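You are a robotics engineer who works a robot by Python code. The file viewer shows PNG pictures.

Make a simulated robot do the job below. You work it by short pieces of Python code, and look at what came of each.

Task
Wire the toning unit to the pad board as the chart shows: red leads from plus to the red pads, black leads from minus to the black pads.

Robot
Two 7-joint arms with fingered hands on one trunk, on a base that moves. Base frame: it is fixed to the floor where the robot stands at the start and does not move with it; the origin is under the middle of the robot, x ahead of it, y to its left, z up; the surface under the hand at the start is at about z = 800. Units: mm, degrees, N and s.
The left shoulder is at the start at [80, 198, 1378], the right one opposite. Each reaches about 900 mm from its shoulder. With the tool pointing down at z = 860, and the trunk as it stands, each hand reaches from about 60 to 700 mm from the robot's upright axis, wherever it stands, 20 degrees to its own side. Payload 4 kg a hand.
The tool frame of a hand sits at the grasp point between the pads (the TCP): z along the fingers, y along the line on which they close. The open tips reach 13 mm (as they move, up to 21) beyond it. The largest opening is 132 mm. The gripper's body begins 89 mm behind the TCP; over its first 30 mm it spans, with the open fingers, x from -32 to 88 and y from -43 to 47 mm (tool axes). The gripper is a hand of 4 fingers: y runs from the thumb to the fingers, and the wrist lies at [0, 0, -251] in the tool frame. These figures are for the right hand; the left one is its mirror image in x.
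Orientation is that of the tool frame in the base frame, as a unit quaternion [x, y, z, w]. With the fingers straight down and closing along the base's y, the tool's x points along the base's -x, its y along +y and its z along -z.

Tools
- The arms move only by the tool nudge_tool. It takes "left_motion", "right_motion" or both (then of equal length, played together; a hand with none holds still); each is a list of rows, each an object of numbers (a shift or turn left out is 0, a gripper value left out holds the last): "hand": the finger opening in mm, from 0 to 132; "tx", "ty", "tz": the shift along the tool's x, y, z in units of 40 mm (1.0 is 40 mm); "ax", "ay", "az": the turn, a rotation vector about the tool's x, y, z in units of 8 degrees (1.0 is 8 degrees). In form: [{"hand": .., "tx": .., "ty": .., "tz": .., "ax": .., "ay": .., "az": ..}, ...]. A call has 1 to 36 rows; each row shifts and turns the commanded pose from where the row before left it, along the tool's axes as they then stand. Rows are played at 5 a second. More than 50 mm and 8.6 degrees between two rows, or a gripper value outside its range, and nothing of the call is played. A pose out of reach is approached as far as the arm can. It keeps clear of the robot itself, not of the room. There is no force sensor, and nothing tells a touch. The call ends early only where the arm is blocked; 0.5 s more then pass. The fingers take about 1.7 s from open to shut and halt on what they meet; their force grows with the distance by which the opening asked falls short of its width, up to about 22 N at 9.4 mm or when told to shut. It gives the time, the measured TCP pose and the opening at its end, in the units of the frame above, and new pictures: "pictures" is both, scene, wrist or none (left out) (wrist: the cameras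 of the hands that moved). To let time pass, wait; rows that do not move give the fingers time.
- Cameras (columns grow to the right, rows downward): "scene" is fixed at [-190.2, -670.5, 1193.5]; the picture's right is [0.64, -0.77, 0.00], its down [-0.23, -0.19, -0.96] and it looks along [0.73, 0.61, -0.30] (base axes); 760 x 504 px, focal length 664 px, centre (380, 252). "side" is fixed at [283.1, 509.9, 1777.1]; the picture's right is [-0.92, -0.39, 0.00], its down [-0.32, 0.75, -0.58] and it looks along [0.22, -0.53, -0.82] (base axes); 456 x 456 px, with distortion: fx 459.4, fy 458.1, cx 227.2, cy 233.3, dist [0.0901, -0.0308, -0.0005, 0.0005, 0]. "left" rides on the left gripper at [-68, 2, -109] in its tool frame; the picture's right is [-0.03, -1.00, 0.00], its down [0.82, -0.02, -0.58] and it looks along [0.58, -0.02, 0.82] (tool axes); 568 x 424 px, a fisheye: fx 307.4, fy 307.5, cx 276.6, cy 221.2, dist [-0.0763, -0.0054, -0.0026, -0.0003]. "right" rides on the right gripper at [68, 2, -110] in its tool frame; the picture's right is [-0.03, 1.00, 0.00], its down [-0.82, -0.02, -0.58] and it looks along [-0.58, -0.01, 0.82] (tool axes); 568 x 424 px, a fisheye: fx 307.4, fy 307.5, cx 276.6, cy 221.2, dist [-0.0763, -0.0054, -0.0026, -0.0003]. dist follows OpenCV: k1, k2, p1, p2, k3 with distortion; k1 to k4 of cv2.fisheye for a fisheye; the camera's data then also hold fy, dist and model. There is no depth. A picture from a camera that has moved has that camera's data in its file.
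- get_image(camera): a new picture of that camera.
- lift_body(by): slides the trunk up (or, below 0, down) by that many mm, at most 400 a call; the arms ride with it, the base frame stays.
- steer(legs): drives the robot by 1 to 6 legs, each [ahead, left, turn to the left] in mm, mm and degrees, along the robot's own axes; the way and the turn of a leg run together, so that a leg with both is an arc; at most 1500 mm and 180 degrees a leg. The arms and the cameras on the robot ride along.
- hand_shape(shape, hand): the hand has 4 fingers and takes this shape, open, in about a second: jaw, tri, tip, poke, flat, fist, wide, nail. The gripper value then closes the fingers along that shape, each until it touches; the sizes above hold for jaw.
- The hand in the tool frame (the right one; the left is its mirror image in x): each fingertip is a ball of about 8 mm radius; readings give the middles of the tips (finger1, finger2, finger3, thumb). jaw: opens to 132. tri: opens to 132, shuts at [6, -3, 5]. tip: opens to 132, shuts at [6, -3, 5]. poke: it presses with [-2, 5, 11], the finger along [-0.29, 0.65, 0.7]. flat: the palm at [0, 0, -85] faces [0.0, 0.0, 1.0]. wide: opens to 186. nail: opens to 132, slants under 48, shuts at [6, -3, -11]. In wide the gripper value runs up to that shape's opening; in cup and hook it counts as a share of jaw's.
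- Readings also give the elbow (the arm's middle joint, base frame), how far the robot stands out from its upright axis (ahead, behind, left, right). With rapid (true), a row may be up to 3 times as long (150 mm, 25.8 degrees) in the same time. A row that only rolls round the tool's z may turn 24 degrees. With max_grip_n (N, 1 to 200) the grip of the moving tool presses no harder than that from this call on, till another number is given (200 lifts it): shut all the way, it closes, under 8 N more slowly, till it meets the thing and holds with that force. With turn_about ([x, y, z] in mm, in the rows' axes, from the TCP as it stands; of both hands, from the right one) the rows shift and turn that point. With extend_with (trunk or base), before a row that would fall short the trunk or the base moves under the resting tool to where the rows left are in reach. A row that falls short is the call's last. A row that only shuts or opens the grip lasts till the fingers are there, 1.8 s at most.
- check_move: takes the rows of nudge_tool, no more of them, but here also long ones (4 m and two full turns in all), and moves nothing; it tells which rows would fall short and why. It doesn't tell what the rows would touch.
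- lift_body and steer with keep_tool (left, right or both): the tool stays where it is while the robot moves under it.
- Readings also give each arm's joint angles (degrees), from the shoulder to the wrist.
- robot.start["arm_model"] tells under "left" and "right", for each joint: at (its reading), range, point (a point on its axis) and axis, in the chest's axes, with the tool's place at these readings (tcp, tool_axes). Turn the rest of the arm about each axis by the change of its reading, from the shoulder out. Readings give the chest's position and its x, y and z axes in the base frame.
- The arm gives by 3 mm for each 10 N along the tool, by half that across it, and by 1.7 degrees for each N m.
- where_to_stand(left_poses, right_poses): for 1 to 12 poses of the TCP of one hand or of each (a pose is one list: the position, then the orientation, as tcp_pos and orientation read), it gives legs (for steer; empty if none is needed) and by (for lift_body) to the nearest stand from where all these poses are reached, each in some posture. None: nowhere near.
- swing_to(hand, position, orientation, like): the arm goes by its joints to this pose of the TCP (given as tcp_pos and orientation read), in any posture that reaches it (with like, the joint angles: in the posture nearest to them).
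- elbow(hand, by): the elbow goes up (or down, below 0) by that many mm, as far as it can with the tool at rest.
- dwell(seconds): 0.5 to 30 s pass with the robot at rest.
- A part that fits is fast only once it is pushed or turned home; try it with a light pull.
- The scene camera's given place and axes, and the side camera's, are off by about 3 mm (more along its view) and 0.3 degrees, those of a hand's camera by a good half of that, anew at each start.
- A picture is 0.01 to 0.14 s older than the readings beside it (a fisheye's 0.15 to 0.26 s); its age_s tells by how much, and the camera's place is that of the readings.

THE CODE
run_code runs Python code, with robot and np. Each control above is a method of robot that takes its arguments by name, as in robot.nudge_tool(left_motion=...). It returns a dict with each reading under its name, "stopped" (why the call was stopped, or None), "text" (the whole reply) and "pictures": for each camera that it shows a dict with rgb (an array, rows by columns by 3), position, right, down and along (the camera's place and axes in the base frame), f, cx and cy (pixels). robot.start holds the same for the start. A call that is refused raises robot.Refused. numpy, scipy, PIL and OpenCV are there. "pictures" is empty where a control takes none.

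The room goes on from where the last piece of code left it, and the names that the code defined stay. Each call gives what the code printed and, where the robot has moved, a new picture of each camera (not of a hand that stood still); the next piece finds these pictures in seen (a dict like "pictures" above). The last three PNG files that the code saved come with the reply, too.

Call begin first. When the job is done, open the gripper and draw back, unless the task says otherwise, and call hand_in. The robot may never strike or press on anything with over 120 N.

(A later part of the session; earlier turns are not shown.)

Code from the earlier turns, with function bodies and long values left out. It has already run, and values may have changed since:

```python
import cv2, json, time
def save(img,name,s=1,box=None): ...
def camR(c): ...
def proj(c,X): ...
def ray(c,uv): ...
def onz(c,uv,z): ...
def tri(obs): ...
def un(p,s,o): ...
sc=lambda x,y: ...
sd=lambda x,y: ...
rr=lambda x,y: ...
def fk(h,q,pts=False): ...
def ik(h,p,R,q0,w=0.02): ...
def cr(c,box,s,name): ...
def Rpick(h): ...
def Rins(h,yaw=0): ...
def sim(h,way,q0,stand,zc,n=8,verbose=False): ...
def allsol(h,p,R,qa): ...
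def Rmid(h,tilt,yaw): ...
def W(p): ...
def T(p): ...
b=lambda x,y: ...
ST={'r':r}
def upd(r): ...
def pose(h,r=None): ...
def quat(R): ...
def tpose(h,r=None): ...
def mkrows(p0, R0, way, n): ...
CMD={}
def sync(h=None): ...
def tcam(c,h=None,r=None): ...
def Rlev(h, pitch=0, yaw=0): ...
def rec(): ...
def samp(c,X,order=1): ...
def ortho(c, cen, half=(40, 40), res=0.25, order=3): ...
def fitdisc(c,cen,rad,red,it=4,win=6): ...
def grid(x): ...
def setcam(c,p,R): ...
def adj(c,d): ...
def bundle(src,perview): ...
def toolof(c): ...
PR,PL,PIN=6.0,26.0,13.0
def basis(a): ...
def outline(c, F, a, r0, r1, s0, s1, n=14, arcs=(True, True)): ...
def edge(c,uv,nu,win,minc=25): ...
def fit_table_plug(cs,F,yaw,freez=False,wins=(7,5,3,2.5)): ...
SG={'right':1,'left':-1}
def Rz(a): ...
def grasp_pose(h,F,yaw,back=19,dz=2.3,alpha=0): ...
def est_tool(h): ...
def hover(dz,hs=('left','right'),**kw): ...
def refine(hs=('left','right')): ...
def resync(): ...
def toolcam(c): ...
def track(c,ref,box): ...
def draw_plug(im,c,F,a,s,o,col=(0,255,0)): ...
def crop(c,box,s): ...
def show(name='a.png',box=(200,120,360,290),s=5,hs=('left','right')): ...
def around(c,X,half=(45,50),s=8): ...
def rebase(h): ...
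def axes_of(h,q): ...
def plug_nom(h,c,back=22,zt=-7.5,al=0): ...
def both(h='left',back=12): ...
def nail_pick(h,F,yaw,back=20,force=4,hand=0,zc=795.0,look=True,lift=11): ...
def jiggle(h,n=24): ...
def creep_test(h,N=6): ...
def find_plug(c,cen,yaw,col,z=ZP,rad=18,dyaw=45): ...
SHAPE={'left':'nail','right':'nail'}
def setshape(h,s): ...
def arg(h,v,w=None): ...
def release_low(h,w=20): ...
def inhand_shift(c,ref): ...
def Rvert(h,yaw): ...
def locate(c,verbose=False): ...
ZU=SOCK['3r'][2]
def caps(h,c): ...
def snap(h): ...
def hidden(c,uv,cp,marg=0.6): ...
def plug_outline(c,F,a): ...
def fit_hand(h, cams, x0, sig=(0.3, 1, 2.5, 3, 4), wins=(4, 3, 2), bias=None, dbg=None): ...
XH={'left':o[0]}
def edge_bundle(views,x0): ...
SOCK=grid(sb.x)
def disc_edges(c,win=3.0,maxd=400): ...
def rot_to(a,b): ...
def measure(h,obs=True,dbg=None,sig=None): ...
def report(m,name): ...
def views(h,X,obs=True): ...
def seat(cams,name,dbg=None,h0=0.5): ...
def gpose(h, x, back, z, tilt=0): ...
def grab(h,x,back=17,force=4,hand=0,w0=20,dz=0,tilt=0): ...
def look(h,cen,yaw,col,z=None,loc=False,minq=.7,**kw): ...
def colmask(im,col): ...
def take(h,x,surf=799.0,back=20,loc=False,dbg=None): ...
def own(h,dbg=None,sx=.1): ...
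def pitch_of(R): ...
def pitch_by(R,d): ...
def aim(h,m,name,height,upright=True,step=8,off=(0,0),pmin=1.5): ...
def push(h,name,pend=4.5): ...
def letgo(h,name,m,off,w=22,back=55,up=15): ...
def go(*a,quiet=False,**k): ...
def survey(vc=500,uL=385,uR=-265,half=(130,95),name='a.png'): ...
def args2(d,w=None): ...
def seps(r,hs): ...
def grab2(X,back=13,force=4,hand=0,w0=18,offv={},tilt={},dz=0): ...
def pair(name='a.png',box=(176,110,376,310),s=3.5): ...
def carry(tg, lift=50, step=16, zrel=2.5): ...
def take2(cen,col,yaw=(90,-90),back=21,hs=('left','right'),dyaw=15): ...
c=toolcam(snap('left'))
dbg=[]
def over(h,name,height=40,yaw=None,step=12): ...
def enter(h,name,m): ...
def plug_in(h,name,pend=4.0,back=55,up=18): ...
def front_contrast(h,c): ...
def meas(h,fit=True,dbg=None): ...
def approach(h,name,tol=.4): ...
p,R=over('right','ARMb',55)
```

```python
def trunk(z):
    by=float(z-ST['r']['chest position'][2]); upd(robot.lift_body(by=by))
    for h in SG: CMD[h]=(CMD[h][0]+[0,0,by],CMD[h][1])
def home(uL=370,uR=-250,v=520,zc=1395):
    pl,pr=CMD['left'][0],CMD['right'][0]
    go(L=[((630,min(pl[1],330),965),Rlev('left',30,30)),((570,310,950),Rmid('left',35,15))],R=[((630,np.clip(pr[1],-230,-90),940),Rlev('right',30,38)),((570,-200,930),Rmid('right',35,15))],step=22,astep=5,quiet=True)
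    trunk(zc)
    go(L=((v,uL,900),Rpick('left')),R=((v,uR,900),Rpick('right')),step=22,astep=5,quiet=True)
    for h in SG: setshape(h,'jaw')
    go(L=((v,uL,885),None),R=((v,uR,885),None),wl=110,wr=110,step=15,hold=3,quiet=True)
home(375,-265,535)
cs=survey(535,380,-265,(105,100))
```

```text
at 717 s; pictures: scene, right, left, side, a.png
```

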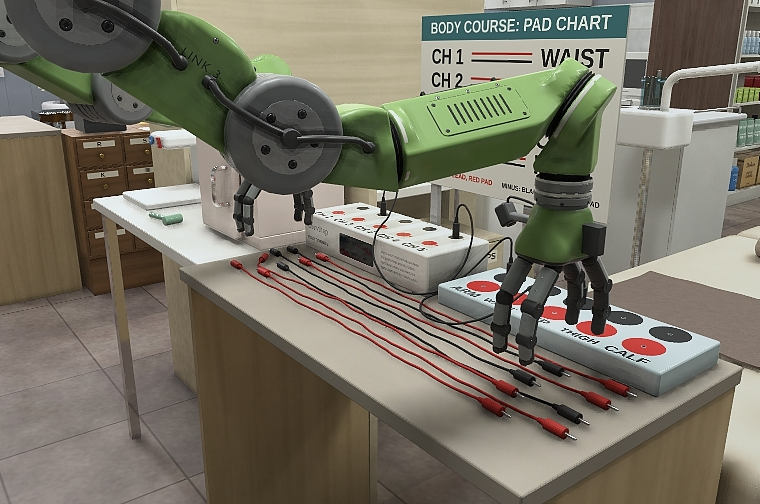

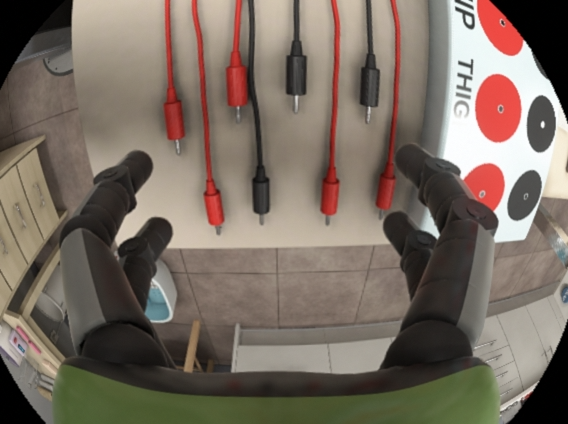

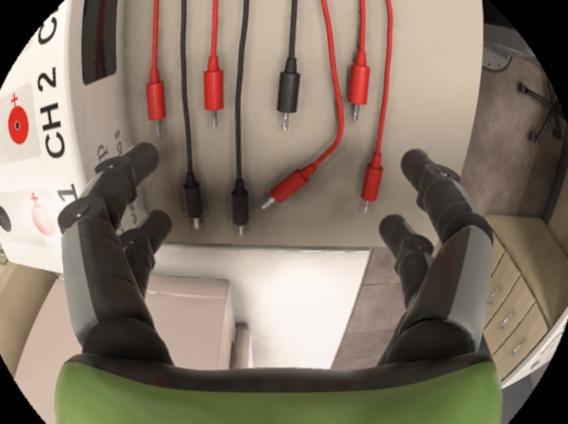

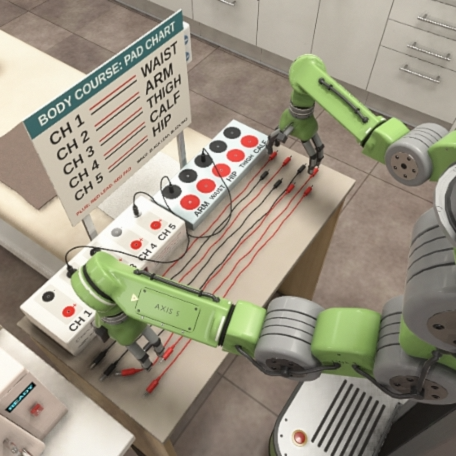

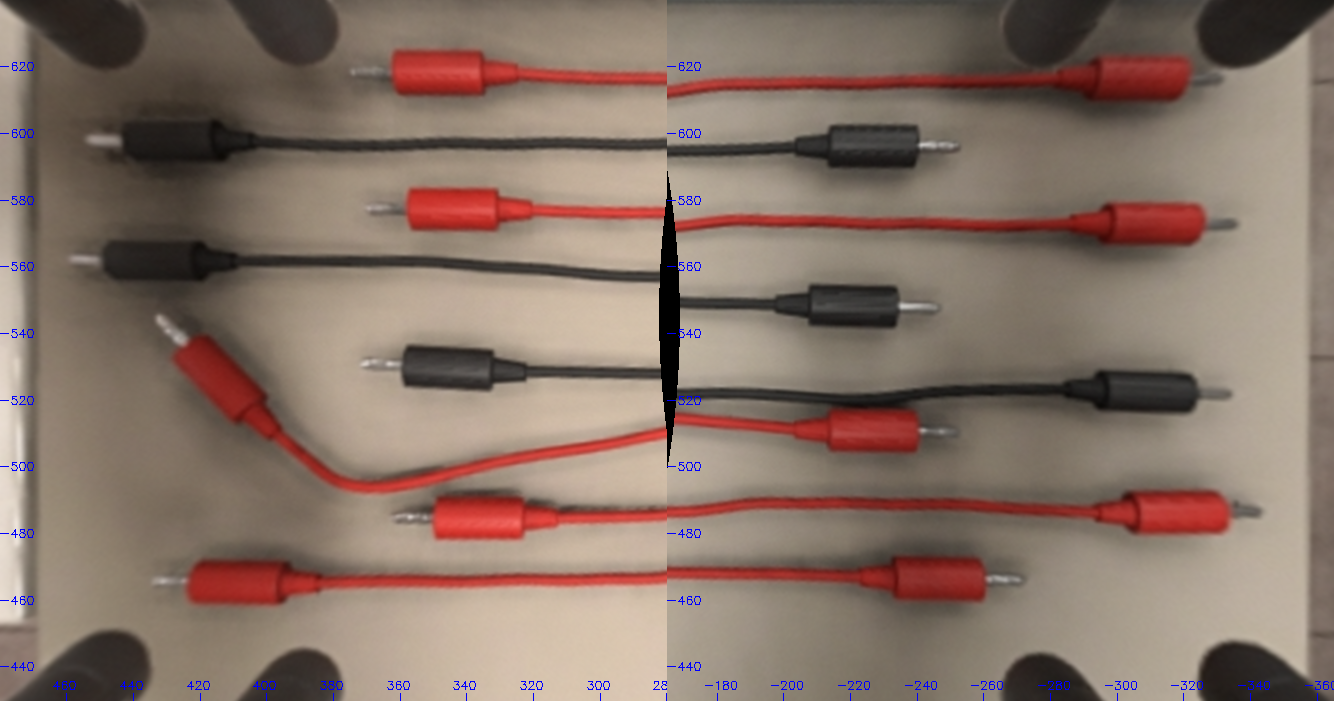

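```python
go(L=((530,330,868),None),R=((523,-290,868),None),wl=80,wr=80,step=12,hold=3,quiet=True)
X={'left':look('left',np.array([530,346]),88,'b',rad=6,dyaw=9),'right':look('right',np.array([522.5,-308]),-90,'b',rad=6,dyaw=9)}
grab2(X,back=11,offv={'left':3}); pair('b.png',s=2)
def to_strip(X,offv={},uL=398,v=405,lift=62):
    du=uL-X['left'][1]
    carry({h:(v-X[h][0]-offv.get(h,0),du,-90*SG[h]-X[h][3]) for h in X},lift=lift)
    return {h:(v,X[h][1]+du+13*SG[h]) for h in X}
cen=to_strip(X,{'left':3}); print(cen)
```

```text
left plug [530.28 358.87 805.    86.99] True 1.0 0.36 d [-0.34  2.48  1.16]
right plug [ 522.33 -319.95  805.    -91.24] True 0.77 0.17 d [-0.32  1.25  0.92]
z before {'left': np.float64(0.9), 'right': np.float64(1.2)} after {'left': np.float64(1.7), 'right': np.float64(1.1)} A,B {'left': (25.0, 11.3), 'right': (23.2, 12.8)}
carried {'left': (25.0, 12.9), 'right': (23.2, 12.8)}
{'left': (405, np.float64(385.0)), 'right': (405, np.float64(-267.8261544668596))}
at 734 s; pictures: scene, right, left, side, b.png
```

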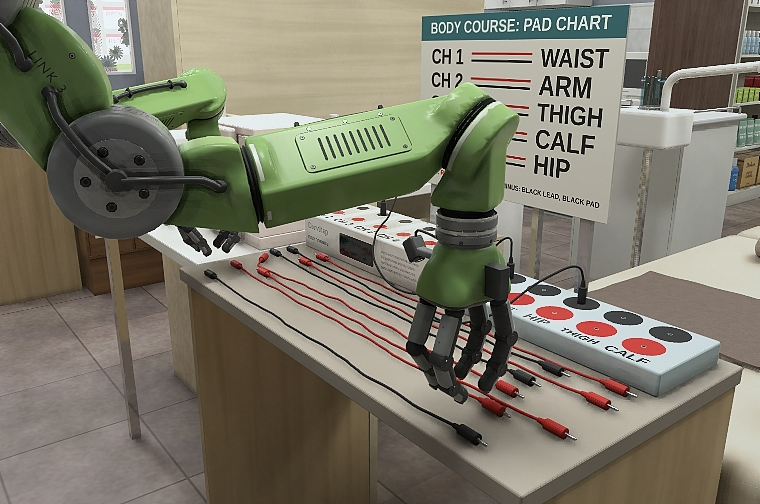

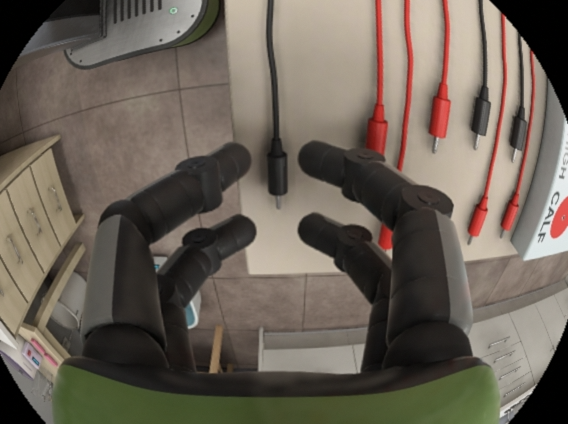

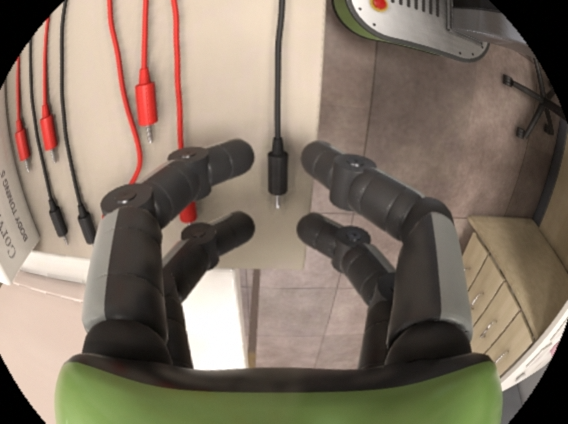

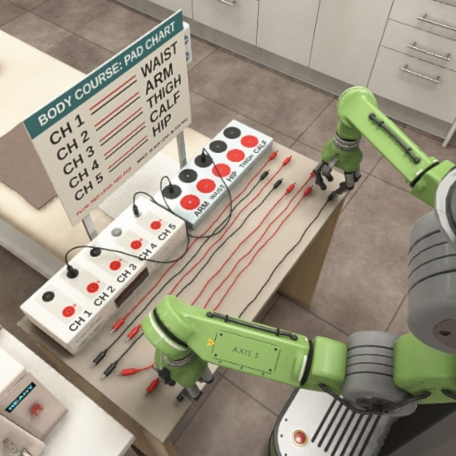

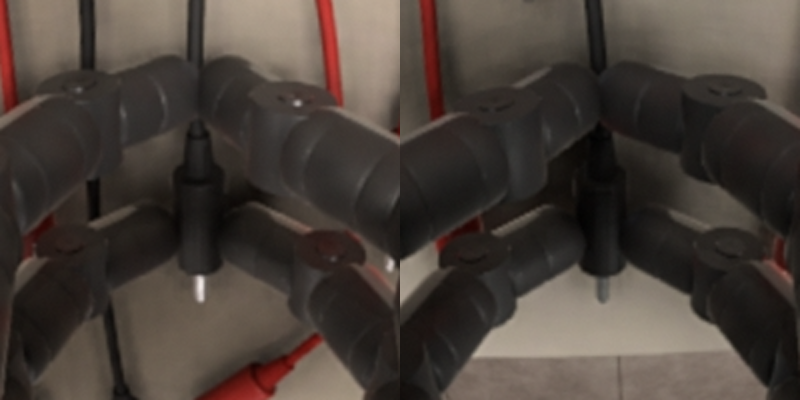

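```python
def take2(cen,col,yaw=(90,-90),back=21,hs=('left','right'),dyaw=15,offv={}):
    for h in hs:
        if SHAPE[h]!='nail': setshape(h,'nail')
    Y=dict(zip(('left','right'),yaw))
    go(**args2({h:(np.array([cen[h][0],cen[h][1],862.])-Rz(Y[h])[:,0]*8,Rvert(h,Y[h])) for h in hs},80),step=14,astep=5,hold=6,quiet=True)
    X={h:look(h,np.array(cen[h],float),Y[h],col,rad=8,dyaw=dyaw,minq=.6) for h in hs}
    grab2(X,back=back,force=5,w0=21,offv=offv); dbg=[]
    for h in hs:
        o=fit_hand(h,[snap(h)],np.array([-SG[h]*(18+back-1.5),0.3,-8.4,0,0]),sig=(2,1.5,.1,3,.3),wins=(5,4,3,2),dbg=dbg); XH[h]=o[0]; print(h,'in hand',o[0],o[3])
    go(**args2({h:(CMD[h][0]+[0,2*SG[h],16],None) for h in hs}),step=8,hold=1,quiet=True)
    for h in hs: own(h,dbg)
    save(np.hstack(dbg),'b.png',.5)
def base_uv():
    x,y,_=ST['r']['robot x, y, heading']; return T([x,y,0])[:2]
def shift_base(dv,du):
    r=upd(robot.steer(legs=[[float(dv),float(du),0]])); resync(); print('base',base_uv(),r['robot x, y, heading'][2])
def level(uL,uR,yL,yR,zc=1345,z=(975,960)):
    go(L=[((470,CMD['left'][0][1]-25,880),Rpick('left')),((540,300,965),Rmid('left',30,15))],R=[((470,CMD['right'][0][1]+25,880),Rpick('right')),((540,-180,955),Rmid('right',30,15))],step=12,astep=3,quiet=True)
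    trunk(zc)
    go(L=[((600,(uL+300)/2,z[0]),Rlev('left',30,35)),((630,uL,z[0]),Rlev('left',8,yL))],R=[((600,(uR-180)/2,z[1]),Rlev('right',30,35)),((630,uR,z[1]),Rlev('right',8,yR))],step=12,astep=3,hold=1)
take2(cen,'b')
level(290,-175,16,16)
shift_base(20,150-base_uv()[1])
for h in ('left','right'): own(h)
```

```text
left plug [404.43 397.85 805.    91.57] True 1.0 0.33 d [ 0.6  -0.66 -0.01]
right plug [ 405.21 -281.2   805.    -90.19] True 0.87 0.24 d [-0.41 -0.32  0.32]
z before {'left': np.float64(1.3), 'right': np.float64(1.0)} after {'left': np.float64(1.3), 'right': np.float64(1.5)} A,B {'left': (23.4, 13.6), 'right': (24.3, 13.7)}
left in hand [37.91  0.67 -8.4   0.41 -0.  ] [19]
right in hand [-38.5    1.21  -8.39   2.9    0.14] [26]
left in hand [37.91  0.6  -7.81  0.29  3.3 ] [32] pinch z -8.96
right in hand [-38.48   1.18  -7.21   2.8    3.58] [33] pinch z -8.49
left at [629.  287.9 974.6] err [-1.  -2.1 -0.4] [-0.  -0.   0.1] w 2.8 q [21, -33, 53, 67, 92, -43, 17] zc 1346.4
right at [ 629.9 -176.1  962.8] err [-0.1 -1.1  2.8] [-0.1 -0.5 -0.2] w 2.7 q [18, -27, 40, 75, 90, -40, 18] zc 1346.4
base [ 44.99 149.58] -12.6
left in hand [37.91  0.55 -6.91  0.13  3.79] [32] pinch z -8.23
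right in hand [-38.48   0.83  -6.09   2.31   3.86] [30] pinch z -7.47
at 763 s; pictures: scene, right, left, side, b.png
```

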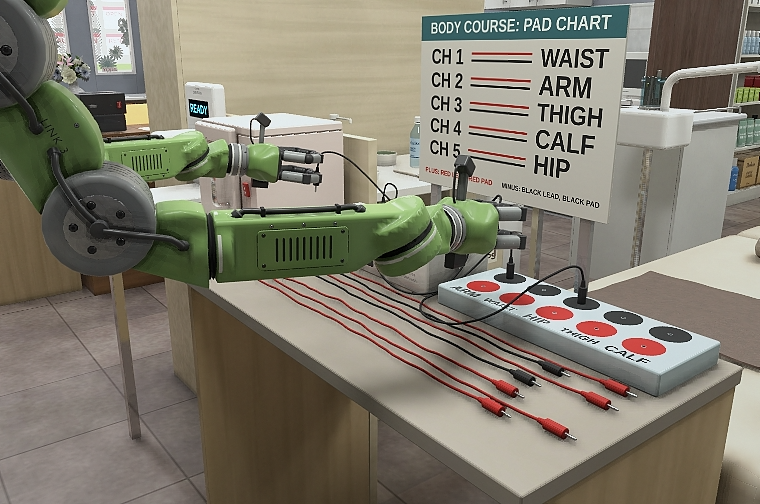

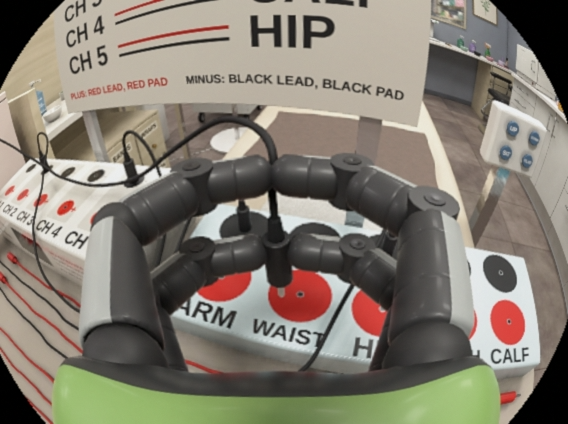

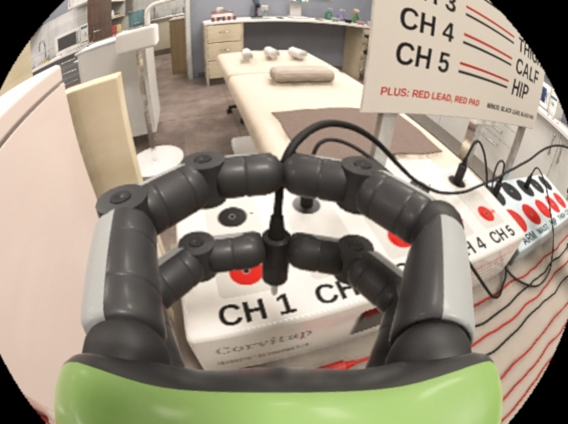

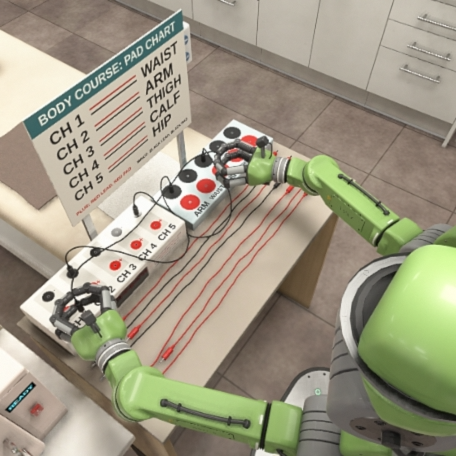

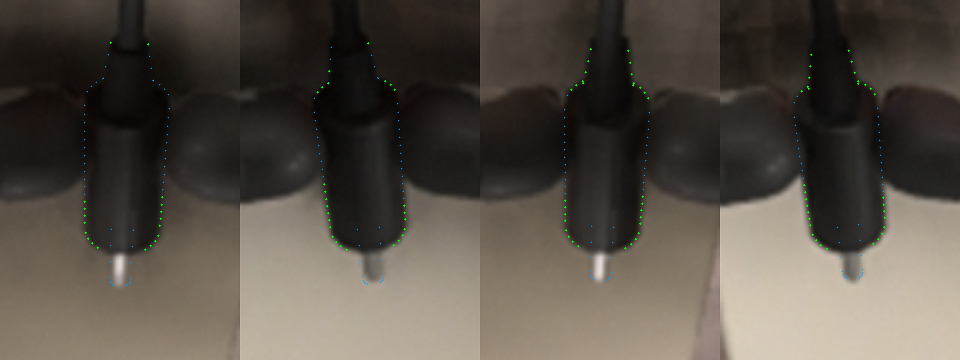

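```python
def push(h,name,pend=4.5):
    go(**arg(h,(None,None),0),max_grip_n=14,hold=2,quiet='always'); S_=SOCK[name]
    m=meas(h,False); off=m['p'][2]-CMD[h][0][2]-0.7; log=[]
    for i in range(13):
        p,R=CMD[h]; depth=S_[2]-m['tip'][2]; dp=np.clip(pend-pitch_of(R),0,1.2) if depth>3.5 else 0; dR=pitch_by(R,dp); A=p+R@np.array([-18.*SG[h],0,-7.5])
        dz=2.5 if depth<10.5 else 1.5
        go(**arg(h,(A+dR@(p-A)-[0,0,dz],dR@R)),step=1.3,hold=2,quiet='always')
        m=meas(h,False); d=S_[2]-m['tip'][2]; lag=m['p'][2]-CMD[h][0][2]-off; log.append((round(d,1),round(lag,1)))
        if lag>5.3 and d-depth<0.45 and d>12: break
        if lag>9 or d>16.5 or (d<3.5 and lag>4): break
    print('push (depth,lag):',[tuple(map(float,l)) for l in log]); return m,off
go(L=((735,398,975),Rlev('left',4,11)),R=((715,-70,965),Rlev('right',4,9)),step=12,astep=3,hold=1)
go(L=over('left','1b',35),step=10,quiet=True)
save(plug_in('left','1b'),'a.png')
```

```text
left at [734.5 398.1 975.9] err [-0.5  0.1  0.9] [-0.1 -0.2 -0.1] w 2.8 q [15, -13, 41, 57, 98, -30, 6] zc 1347.0
right at [715.  -70.7 965.8] err [-0.  -0.7  0.8] [-0.1 -0.2  0.3] w 2.6 q [10, -14, 32, 69, 93, -23, 7] zc 1347.0
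tip-sock [-1.02 -0.78 36.56] tilt [ 0.39 -0.02] x [37.91  0.51 -6.51  0.12  4.35] [31] 219
tip-sock [ 2.42  0.95 11.91] tilt [-0.06  0.14] x [37.91  0.57 -6.62  0.16  4.15] [30] 189
tip-sock [-0.08 -0.2   2.06] tilt [ 0.09 -0.  ] x [37.91  0.57 -6.62  0.16  4.15] None 205
enter: rigid tip-sock [-0.48 -0.22 -2.37] refit [ 1.09 -0.16 -2.45] [-0.    0.24  1.18  0.53  1.55]
push (depth,lag): [(3.9, 2.2), (6.9, 1.7), (7.7, 3.4), (8.7, 4.9), (9.7, 6.4), (13.5, 5.1), (13.6, 6.5)]
light pull: rose 0.75
seat 1b [0.06 0.38 0.08 0.04 0.08] [51]
at 786 s; pictures: scene, right, left, side, a.png
```

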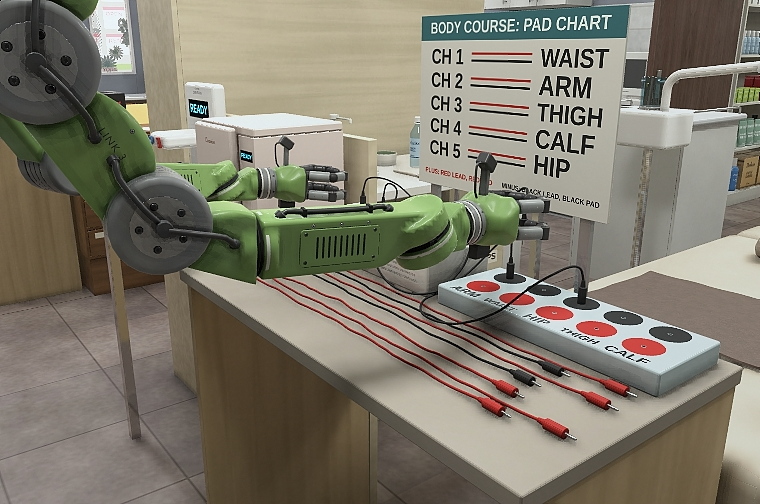

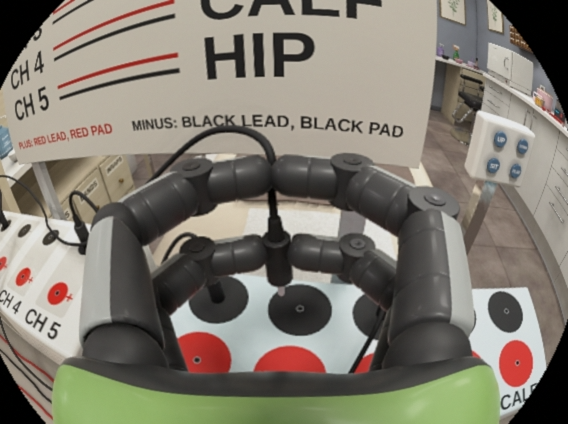

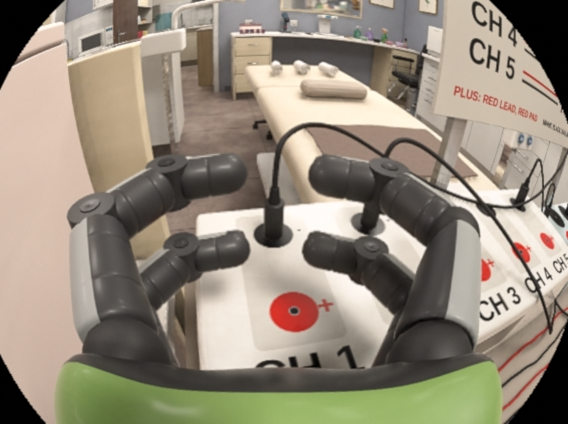

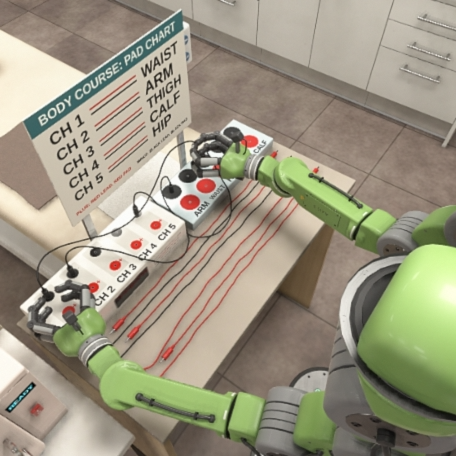

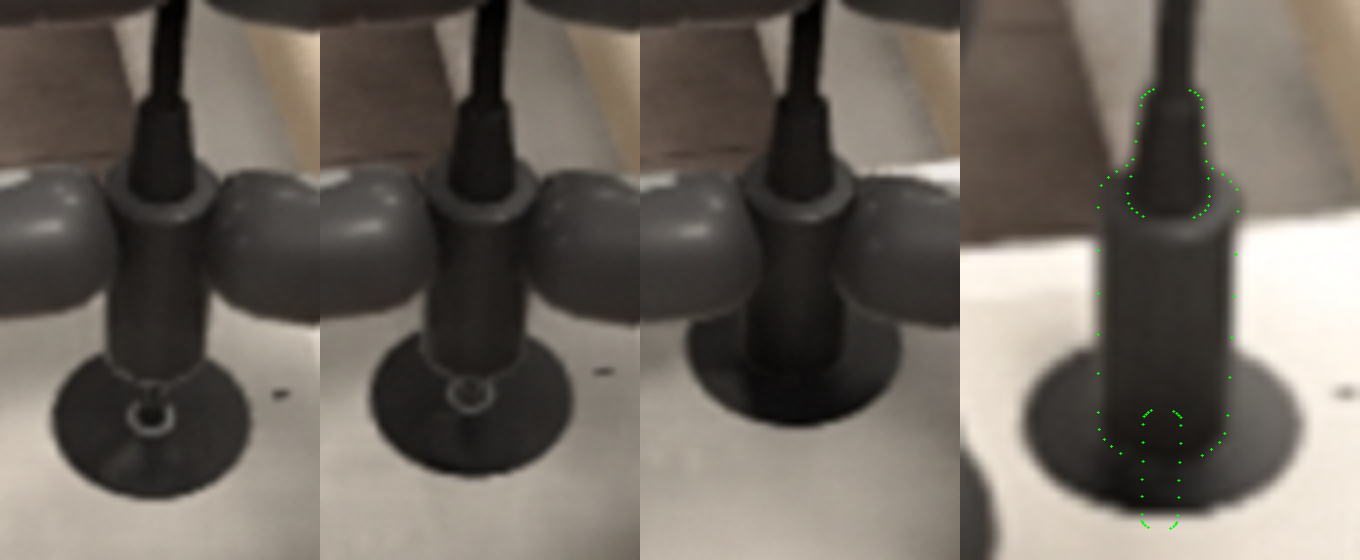

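```python
def enter(h,name,m):
    e0=m['tip'][2]-SOCK[name][2]
    go(**arg(h,(CMD[h][0]+[0,0,-e0-4.5],None)),step=1.2,hold=2,quiet='always')
    x0=XH[h].copy(); m2=meas(h,False); d=m2['tip']-SOCK[name]; m3=meas(h); print('enter: rigid tip-sock',d,'refit',m3['tip']-SOCK[name],m3['x']-x0); dx=m3['x']-x0; XH[h]=x0
    return d[2]<-2.0 and abs(dx[2])<1.9,m2
go(L=((650,380,965),Rlev('left',20,18)),step=15,quiet=True)
own('right'); p,R=over('right','WAISTb',50); go(R=[(p+[-22,0,10],R),(p,R),over('right','WAISTb',33)],step=10,quiet=False)
save(plug_in('right','WAISTb'),'a.png')
```

```text
right in hand [-38.47   0.9   -5.54   2.34   4.71] [33] pinch z -7.23
right at [760.5 -80.3 916.7] err [-1.  -2.  -0.1] [-0.1 -0.2  0.3] w 2.5 q [10, 6, 10, 62, 116, -24, -16] zc 1347.4
tip-sock [ 0.4  -0.76 37.08] tilt [ 1.27 -2.24] x [-38.46   0.89  -5.53   2.32   4.72] [33] 231
tip-sock [-0.4   0.16  9.16] tilt [-0.16  0.02] x [-38.46   0.89  -5.53   2.32   4.72] None 204
tip-sock [0.39 0.07 3.55] tilt [-0.34  0.03] x [-38.46   0.89  -5.53   2.32   4.72] None 185
enter: rigid tip-sock [-0.15  0.21 -2.72] refit [ 0.27 -0.56 -2.79] [ 0.    0.56  0.55  1.17 -1.13]
push (depth,lag): [(5.7, 0.7), (7.1, 1.9), (7.6, 3.9), (9.7, 4.3), (10.1, 6.4), (10.5, 8.6), (14.3, 7.2), (14.6, 8.5)]
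light pull: rose 0.78
seat WAISTb [0.25 0.77 0.56 0.06 0.01] [56]
at 809 s; pictures: scene, right, left, side, a.png
```

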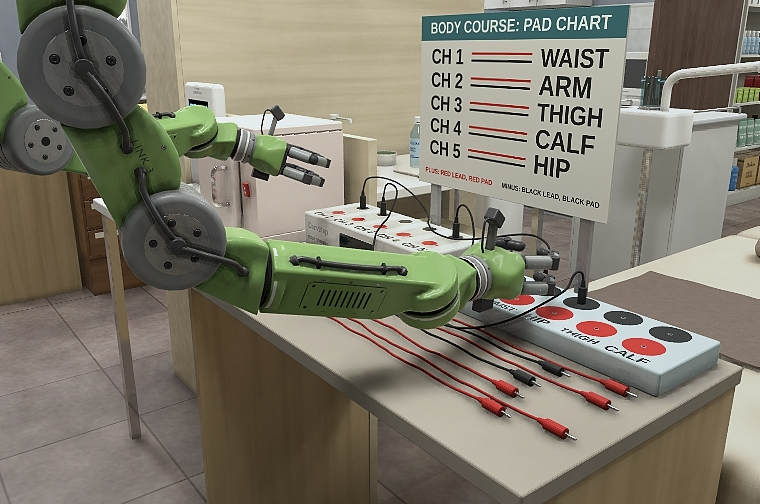

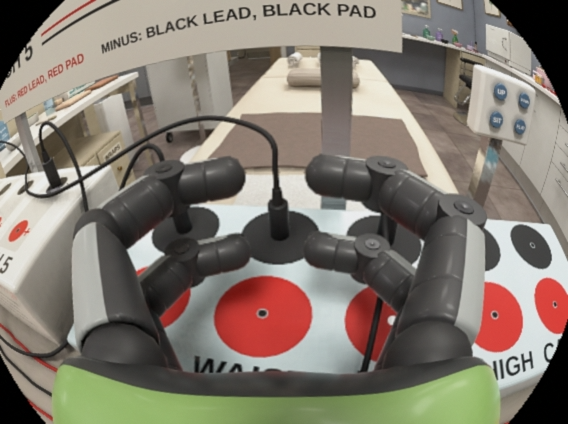

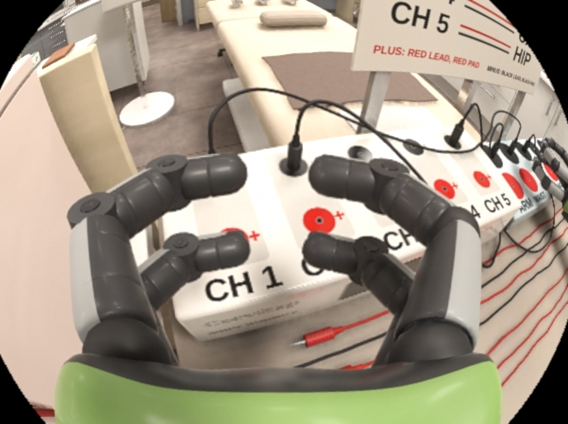

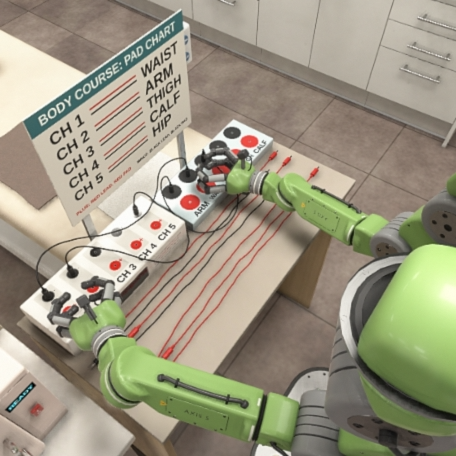

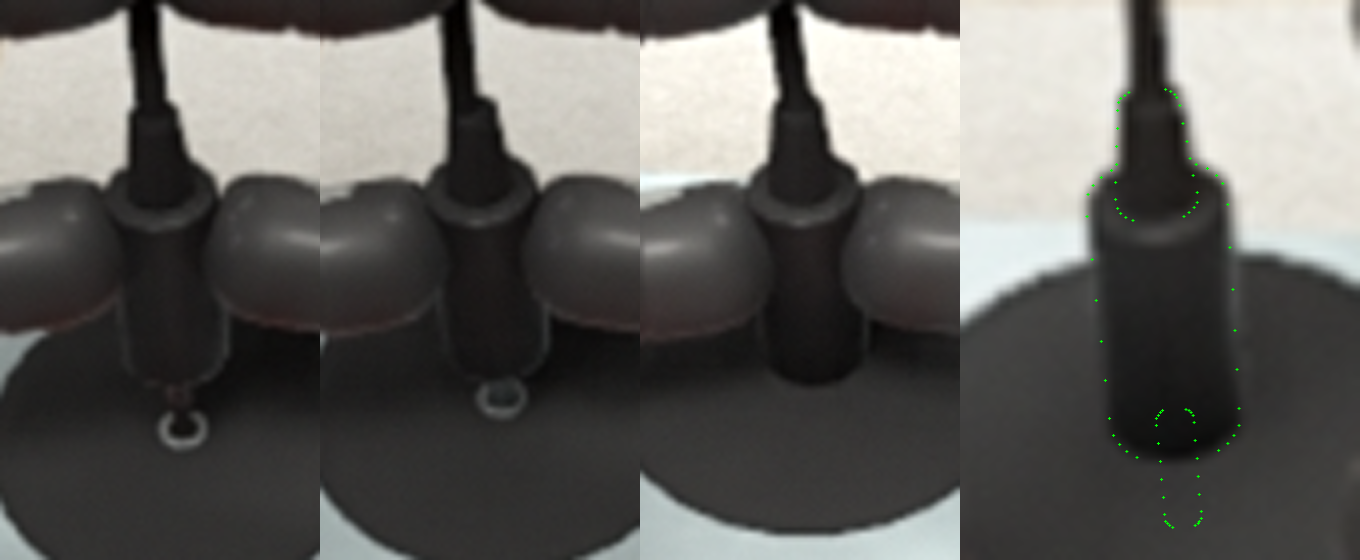

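```python
go(L=((715,235,975),Rlev('left',50,25)),R=((650,-110,945),Rlev('right',30,30)),wl=120,step=18,astep=5,hold=4)
c=locate(snap('left')); 
def topview(c,cen,half,res=.3):
    im=ortho(c,cen,half,res).copy()
    for n,X in SOCK.items():
        if abs(X[2]-cen[2])<10: cv2.circle(im,(int((cen[1]+half[1]-X[1])/res),int((cen[0]+half[0]-X[0])/res)),int(6/res),(0,255,0),1)
    return im
save(topview(c,(725,240,ZU),(80,190)),'a.png'); save(snap('scene')['rgb'],'b.png',4,(330,160,640,340))
```

```text
left at [717.  235.3 976. ] err [2.  0.3 1. ] [ 0.1 -0.3  0. ] w 119.7 q [-6, -10, 74, 38, 35, -76, 90] zc 1346.4
right at [ 650.5 -111.2  946. ] err [ 0.5 -1.2  1. ] [ 0.2 -0.  -0. ] w 21.5 q [27, -14, 42, 72, 74, -80, 50] zc 1346.4
at 813 s; pictures: scene, right, left, side, a.png, b.png
```

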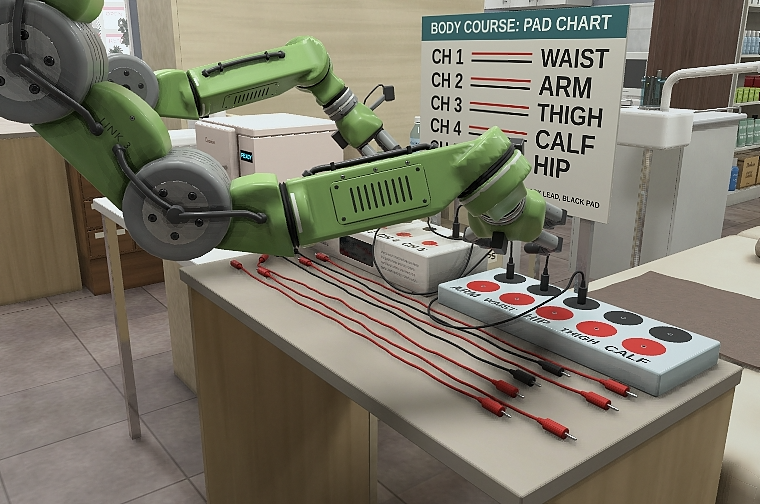

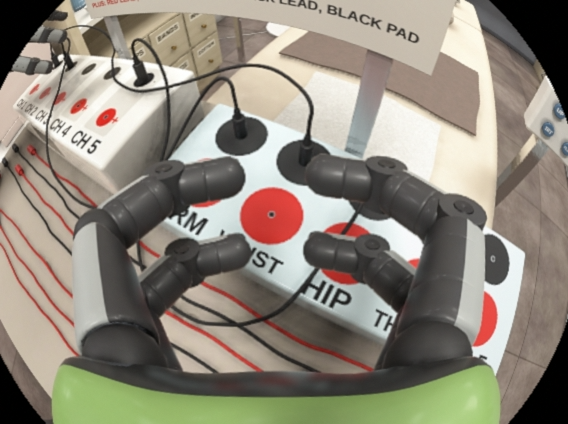

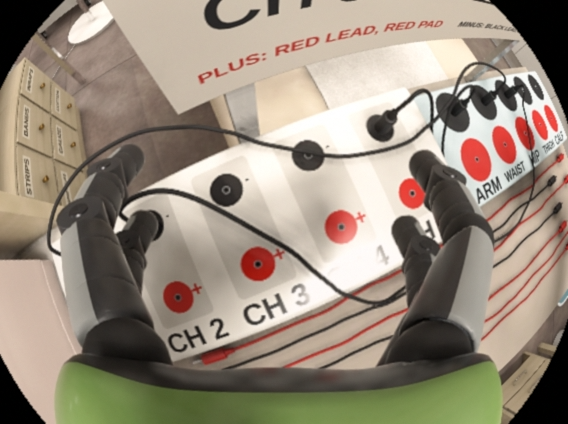

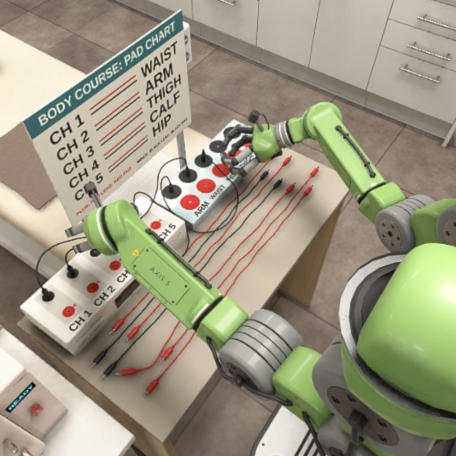

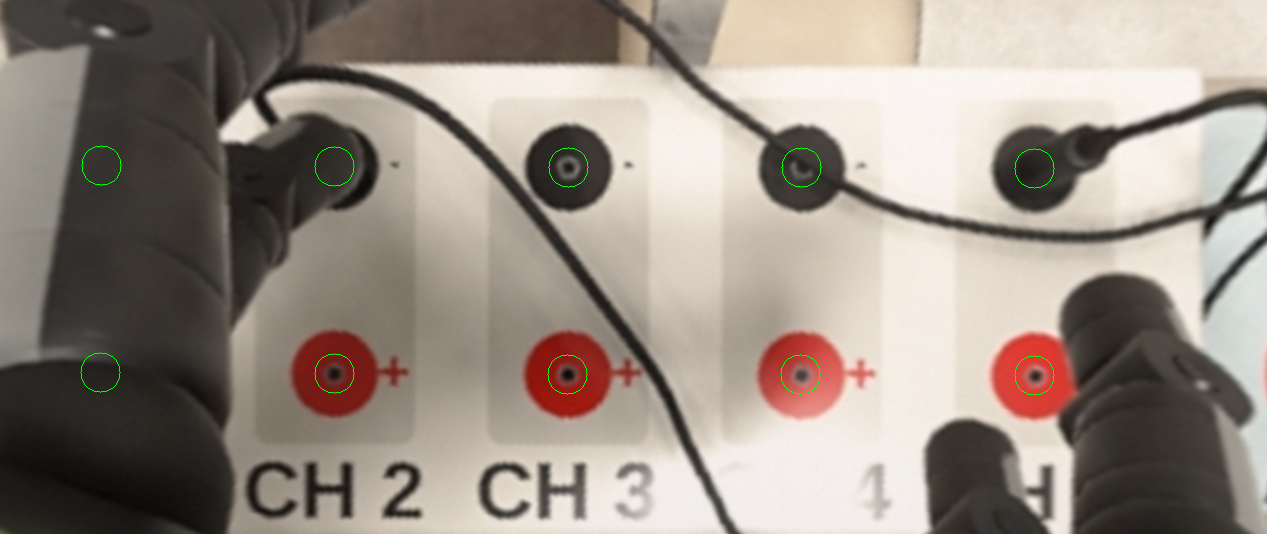

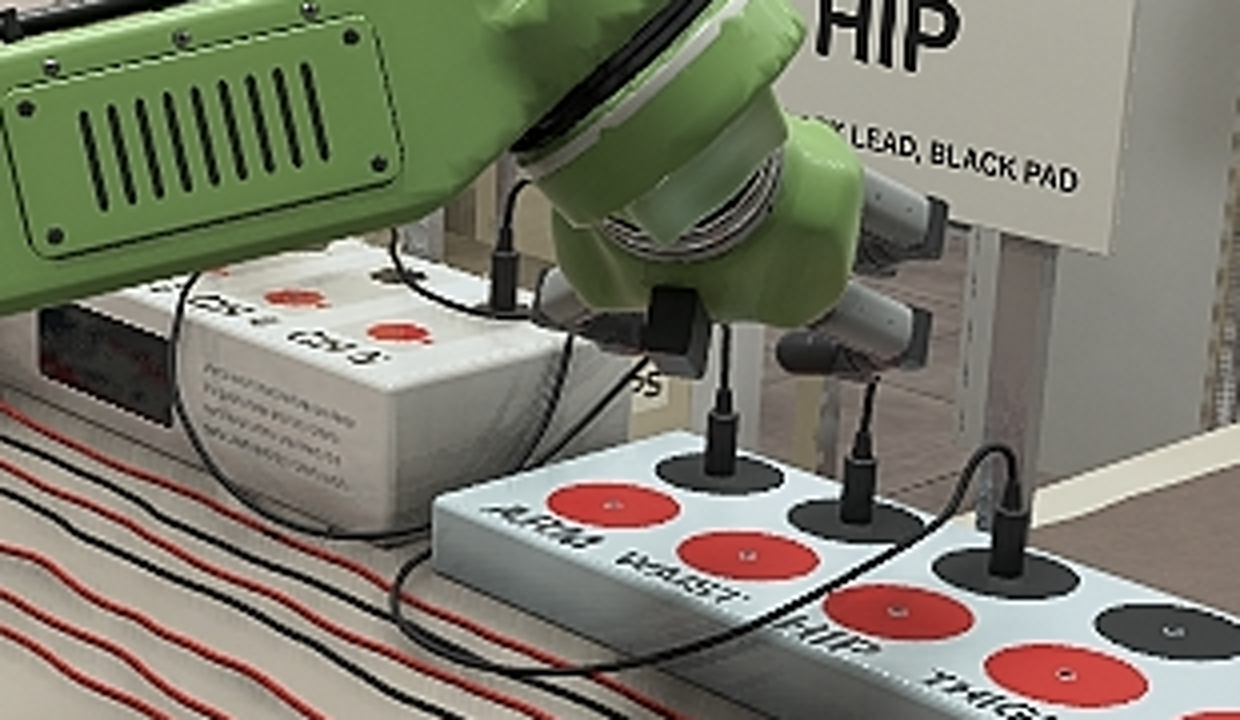

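```python
import inspect
print(base_uv())
print({k:np.round(v,1).tolist() for k,v in SOCK.items()})
```

```text
save (img, name, s=1, box=None)
least_squares (fun, x0, jac='2-point', bounds=(-inf, inf), method='trf', ftol=1e-08, xtol=1e-08, gtol=1e-08, x_scale=None, loss='linear', f_scale=1.0, diff_step=None, tr_solver=None, tr_options=None, jac_sparsity=None, max_nfev=None, verbose=0, args=(), kwargs=None, callback=None, workers=None)
camR (c)
proj (c, X)
ray (c, uv)
onz (c, uv, z)
tri (obs)
un (p, s, o)
sc (x, y)
sd (x, y)
rr (x, y)
fk (h, q, pts=False)
ik (h, p, R, q0, w=0.02)
cr (c, box, s, name)
Rpick (h)
Rins (h, yaw=0)
sim (h, way, q0, stand, zc, n=8, verbose=False)
allsol (h, p, R, qa)
Rmid (h, tilt, yaw)
W (p)
T (p)
b (x, y)
upd (r)
pose (h, r=None)
quat (R)
tpose (h, r=None)
mkrows (p0, R0, way, n)
sync (h=None)
go (*a, quiet=False, **k)
snap (h)
tcam (c, h=None, r=None)
Rlev (h, pitch=0, yaw=0)
rec ()
samp (c, X, order=1)
ortho (c, cen, half=(40, 40), res=0.25, order=3)
fitdisc (c, cen, rad, red, it=4, win=6)
grid (x)
setcam (c, p, R)
adj (c, d)
bundle (src, perview)
toolof (c)
basis (a)
outline (c, F, a, r0, r1, s0, s1, n=14, arcs=(True, True))
edge (c, uv, nu, win, minc=25)
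fit_table_plug (cs, F, yaw, freez=False, wins=(7, 5, 3, 2.5))
Rz (a)
grasp_pose (h, F, yaw, back=19, dz=2.3, alpha=0)
est_tool (h)
hover (dz, hs=('left', 'right'), **kw)
refine (hs=('left', 'right'))
resync ()
toolcam (c)
track (c, ref, box)
draw_plug (im, c, F, a, s, o, col=(0, 255, 0))
crop (c, box, s)
show (name='a.png', box=(200, 120, 360, 290), s=5, hs=('left', 'right'))
plug_nom (h, c, back=22, zt=-7.5, al=0)
around (c, X, half=(45, 50), s=8)
rebase (h)
axes_of (h, q)
both (h='left', back=12)
nail_pick (h, F, yaw, back=20, force=4, hand=0, zc=795.0, look=True, lift=11)
jiggle (h, n=24)
creep_test (h, N=6)
colmask (im, col)
find_plug (c, cen, yaw, col, z=804.3, rad=18, dyaw=45)
setshape (h, s)
arg (h, v, w=None)
gpose (h, x, back, z, tilt=0)
look (h, cen, yaw, col, z=None, loc=False, minq=0.7, **kw)
grab (h, x, back=17, force=4, hand=0, w0=20, dz=0, tilt=0)
release_low (h, w=20)
inhand_shift (c, ref)
Rvert (h, yaw)
disc_edges (c, win=3.0, maxd=400)
locate (c, verbose=False)
caps (h, c)
_snap0 (h)
hidden (c, uv, cp, marg=0.6)
plug_outline (c, F, a)
fit_hand (h, cams, x0, sig=(0.3, 1, 2.5, 3, 4), wins=(4, 3, 2), bias=None, dbg=None)
edge_bundle (views, x0)
_de (c, win=3.0, maxd=330)
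rot_to (a, b)
measure (h, obs=True, dbg=None, sig=None)
report (m, name)
aim (h, m, name, height, upright=True, step=8, off=(0, 0), pmin=1.5)
views (h, X, obs=True)
seat (cams, name, dbg=None, h0=0.5)
take (h, x, surf=799.0, back=20, loc=False, dbg=None)
own (h, dbg=None, sx=0.1)
pitch_of (R)
pitch_by (R, d)
meas (h, fit=True, dbg=None)
approach (h, name, tol=0.4)
enter (h, name, m)
push (h, name, pend=4.5)
letgo (h, name, m, off, w=22, back=55, up=15)
_go (L=None, R=None, step=30, astep=6, wl=None, wr=None, pics='none', check=False, hold=0, quiet=False, **kw)
survey (vc=500, uL=385, uR=-265, half=(130, 95), name='a.png')
args2 (d, w=None)
seps (r, hs)
grab2 (X, back=13, force=4, hand=0, w0=18, offv={}, tilt={}, dz=0)
pair (name='a.png', box=(176, 110, 376, 310), s=3.5)
carry (tg, lift=50, step=16, zrel=2.5)
take2 (cen, col, yaw=(90, -90), back=21, hs=('left', 'right'), dyaw=15, offv={})
over (h, name, height=40, yaw=None, step=12)
front_contrast (h, c)
trunk (z)
home (uL=370, uR=-250, v=520, zc=1395)
to_strip (X, offv={}, uL=398, v=405, lift=62)
base_uv ()
shift_base (dv, du)
level (uL, uR, yL, yR, zc=1345, z=(975, 960))
topview (c, cen, half, res=0.3)
[ 44.99 149.58]
{'1r': [693.2, 399.7, 873.6], '1b': [755.3, 399.5, 873.6], '2r': [692.9, 329.7, 873.6], '2b': [755.1, 329.5, 873.6], '3r': [692.7, 259.7, 873.6], '3b': [754.8, 259.5, 873.6], '4r': [692.5, 189.7, 873.6], '4b': [754.6, 189.5, 873.6], '5r': [692.3, 119.7, 873.6], '5b': [754.4, 119.5, 873.6], 'ARMr': [691.9, -10.3, 832.8], 'ARMb': [753.9, -10.5, 832.8], 'WAISTr': [691.7, -80.3, 832.8], 'WAISTb': [753.7, -80.5, 832.8], 'HIPr': [691.5, -150.3, 832.8], 'HIPb': [753.5, -150.5, 832.8], 'THIGHr': [691.3, -220.3, 832.8], 'THIGHb': [753.3, -220.5, 832.8], 'CALFr': [691.1, -290.3, 832.8], 'CALFb': [753.1, -290.5, 832.8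]}
at 813 s; pictures: none, as the robot has not moved
```

```python
a=robot.get_image(camera='scene')['pictures']['scene']; b_=robot.get_image(camera='side')['pictures']['side']
save(a['rgb'],'a.png',2); save(b_['rgb'],'b.png',2.5)
```

```text
at 813 s; pictures: a.png, b.png
```

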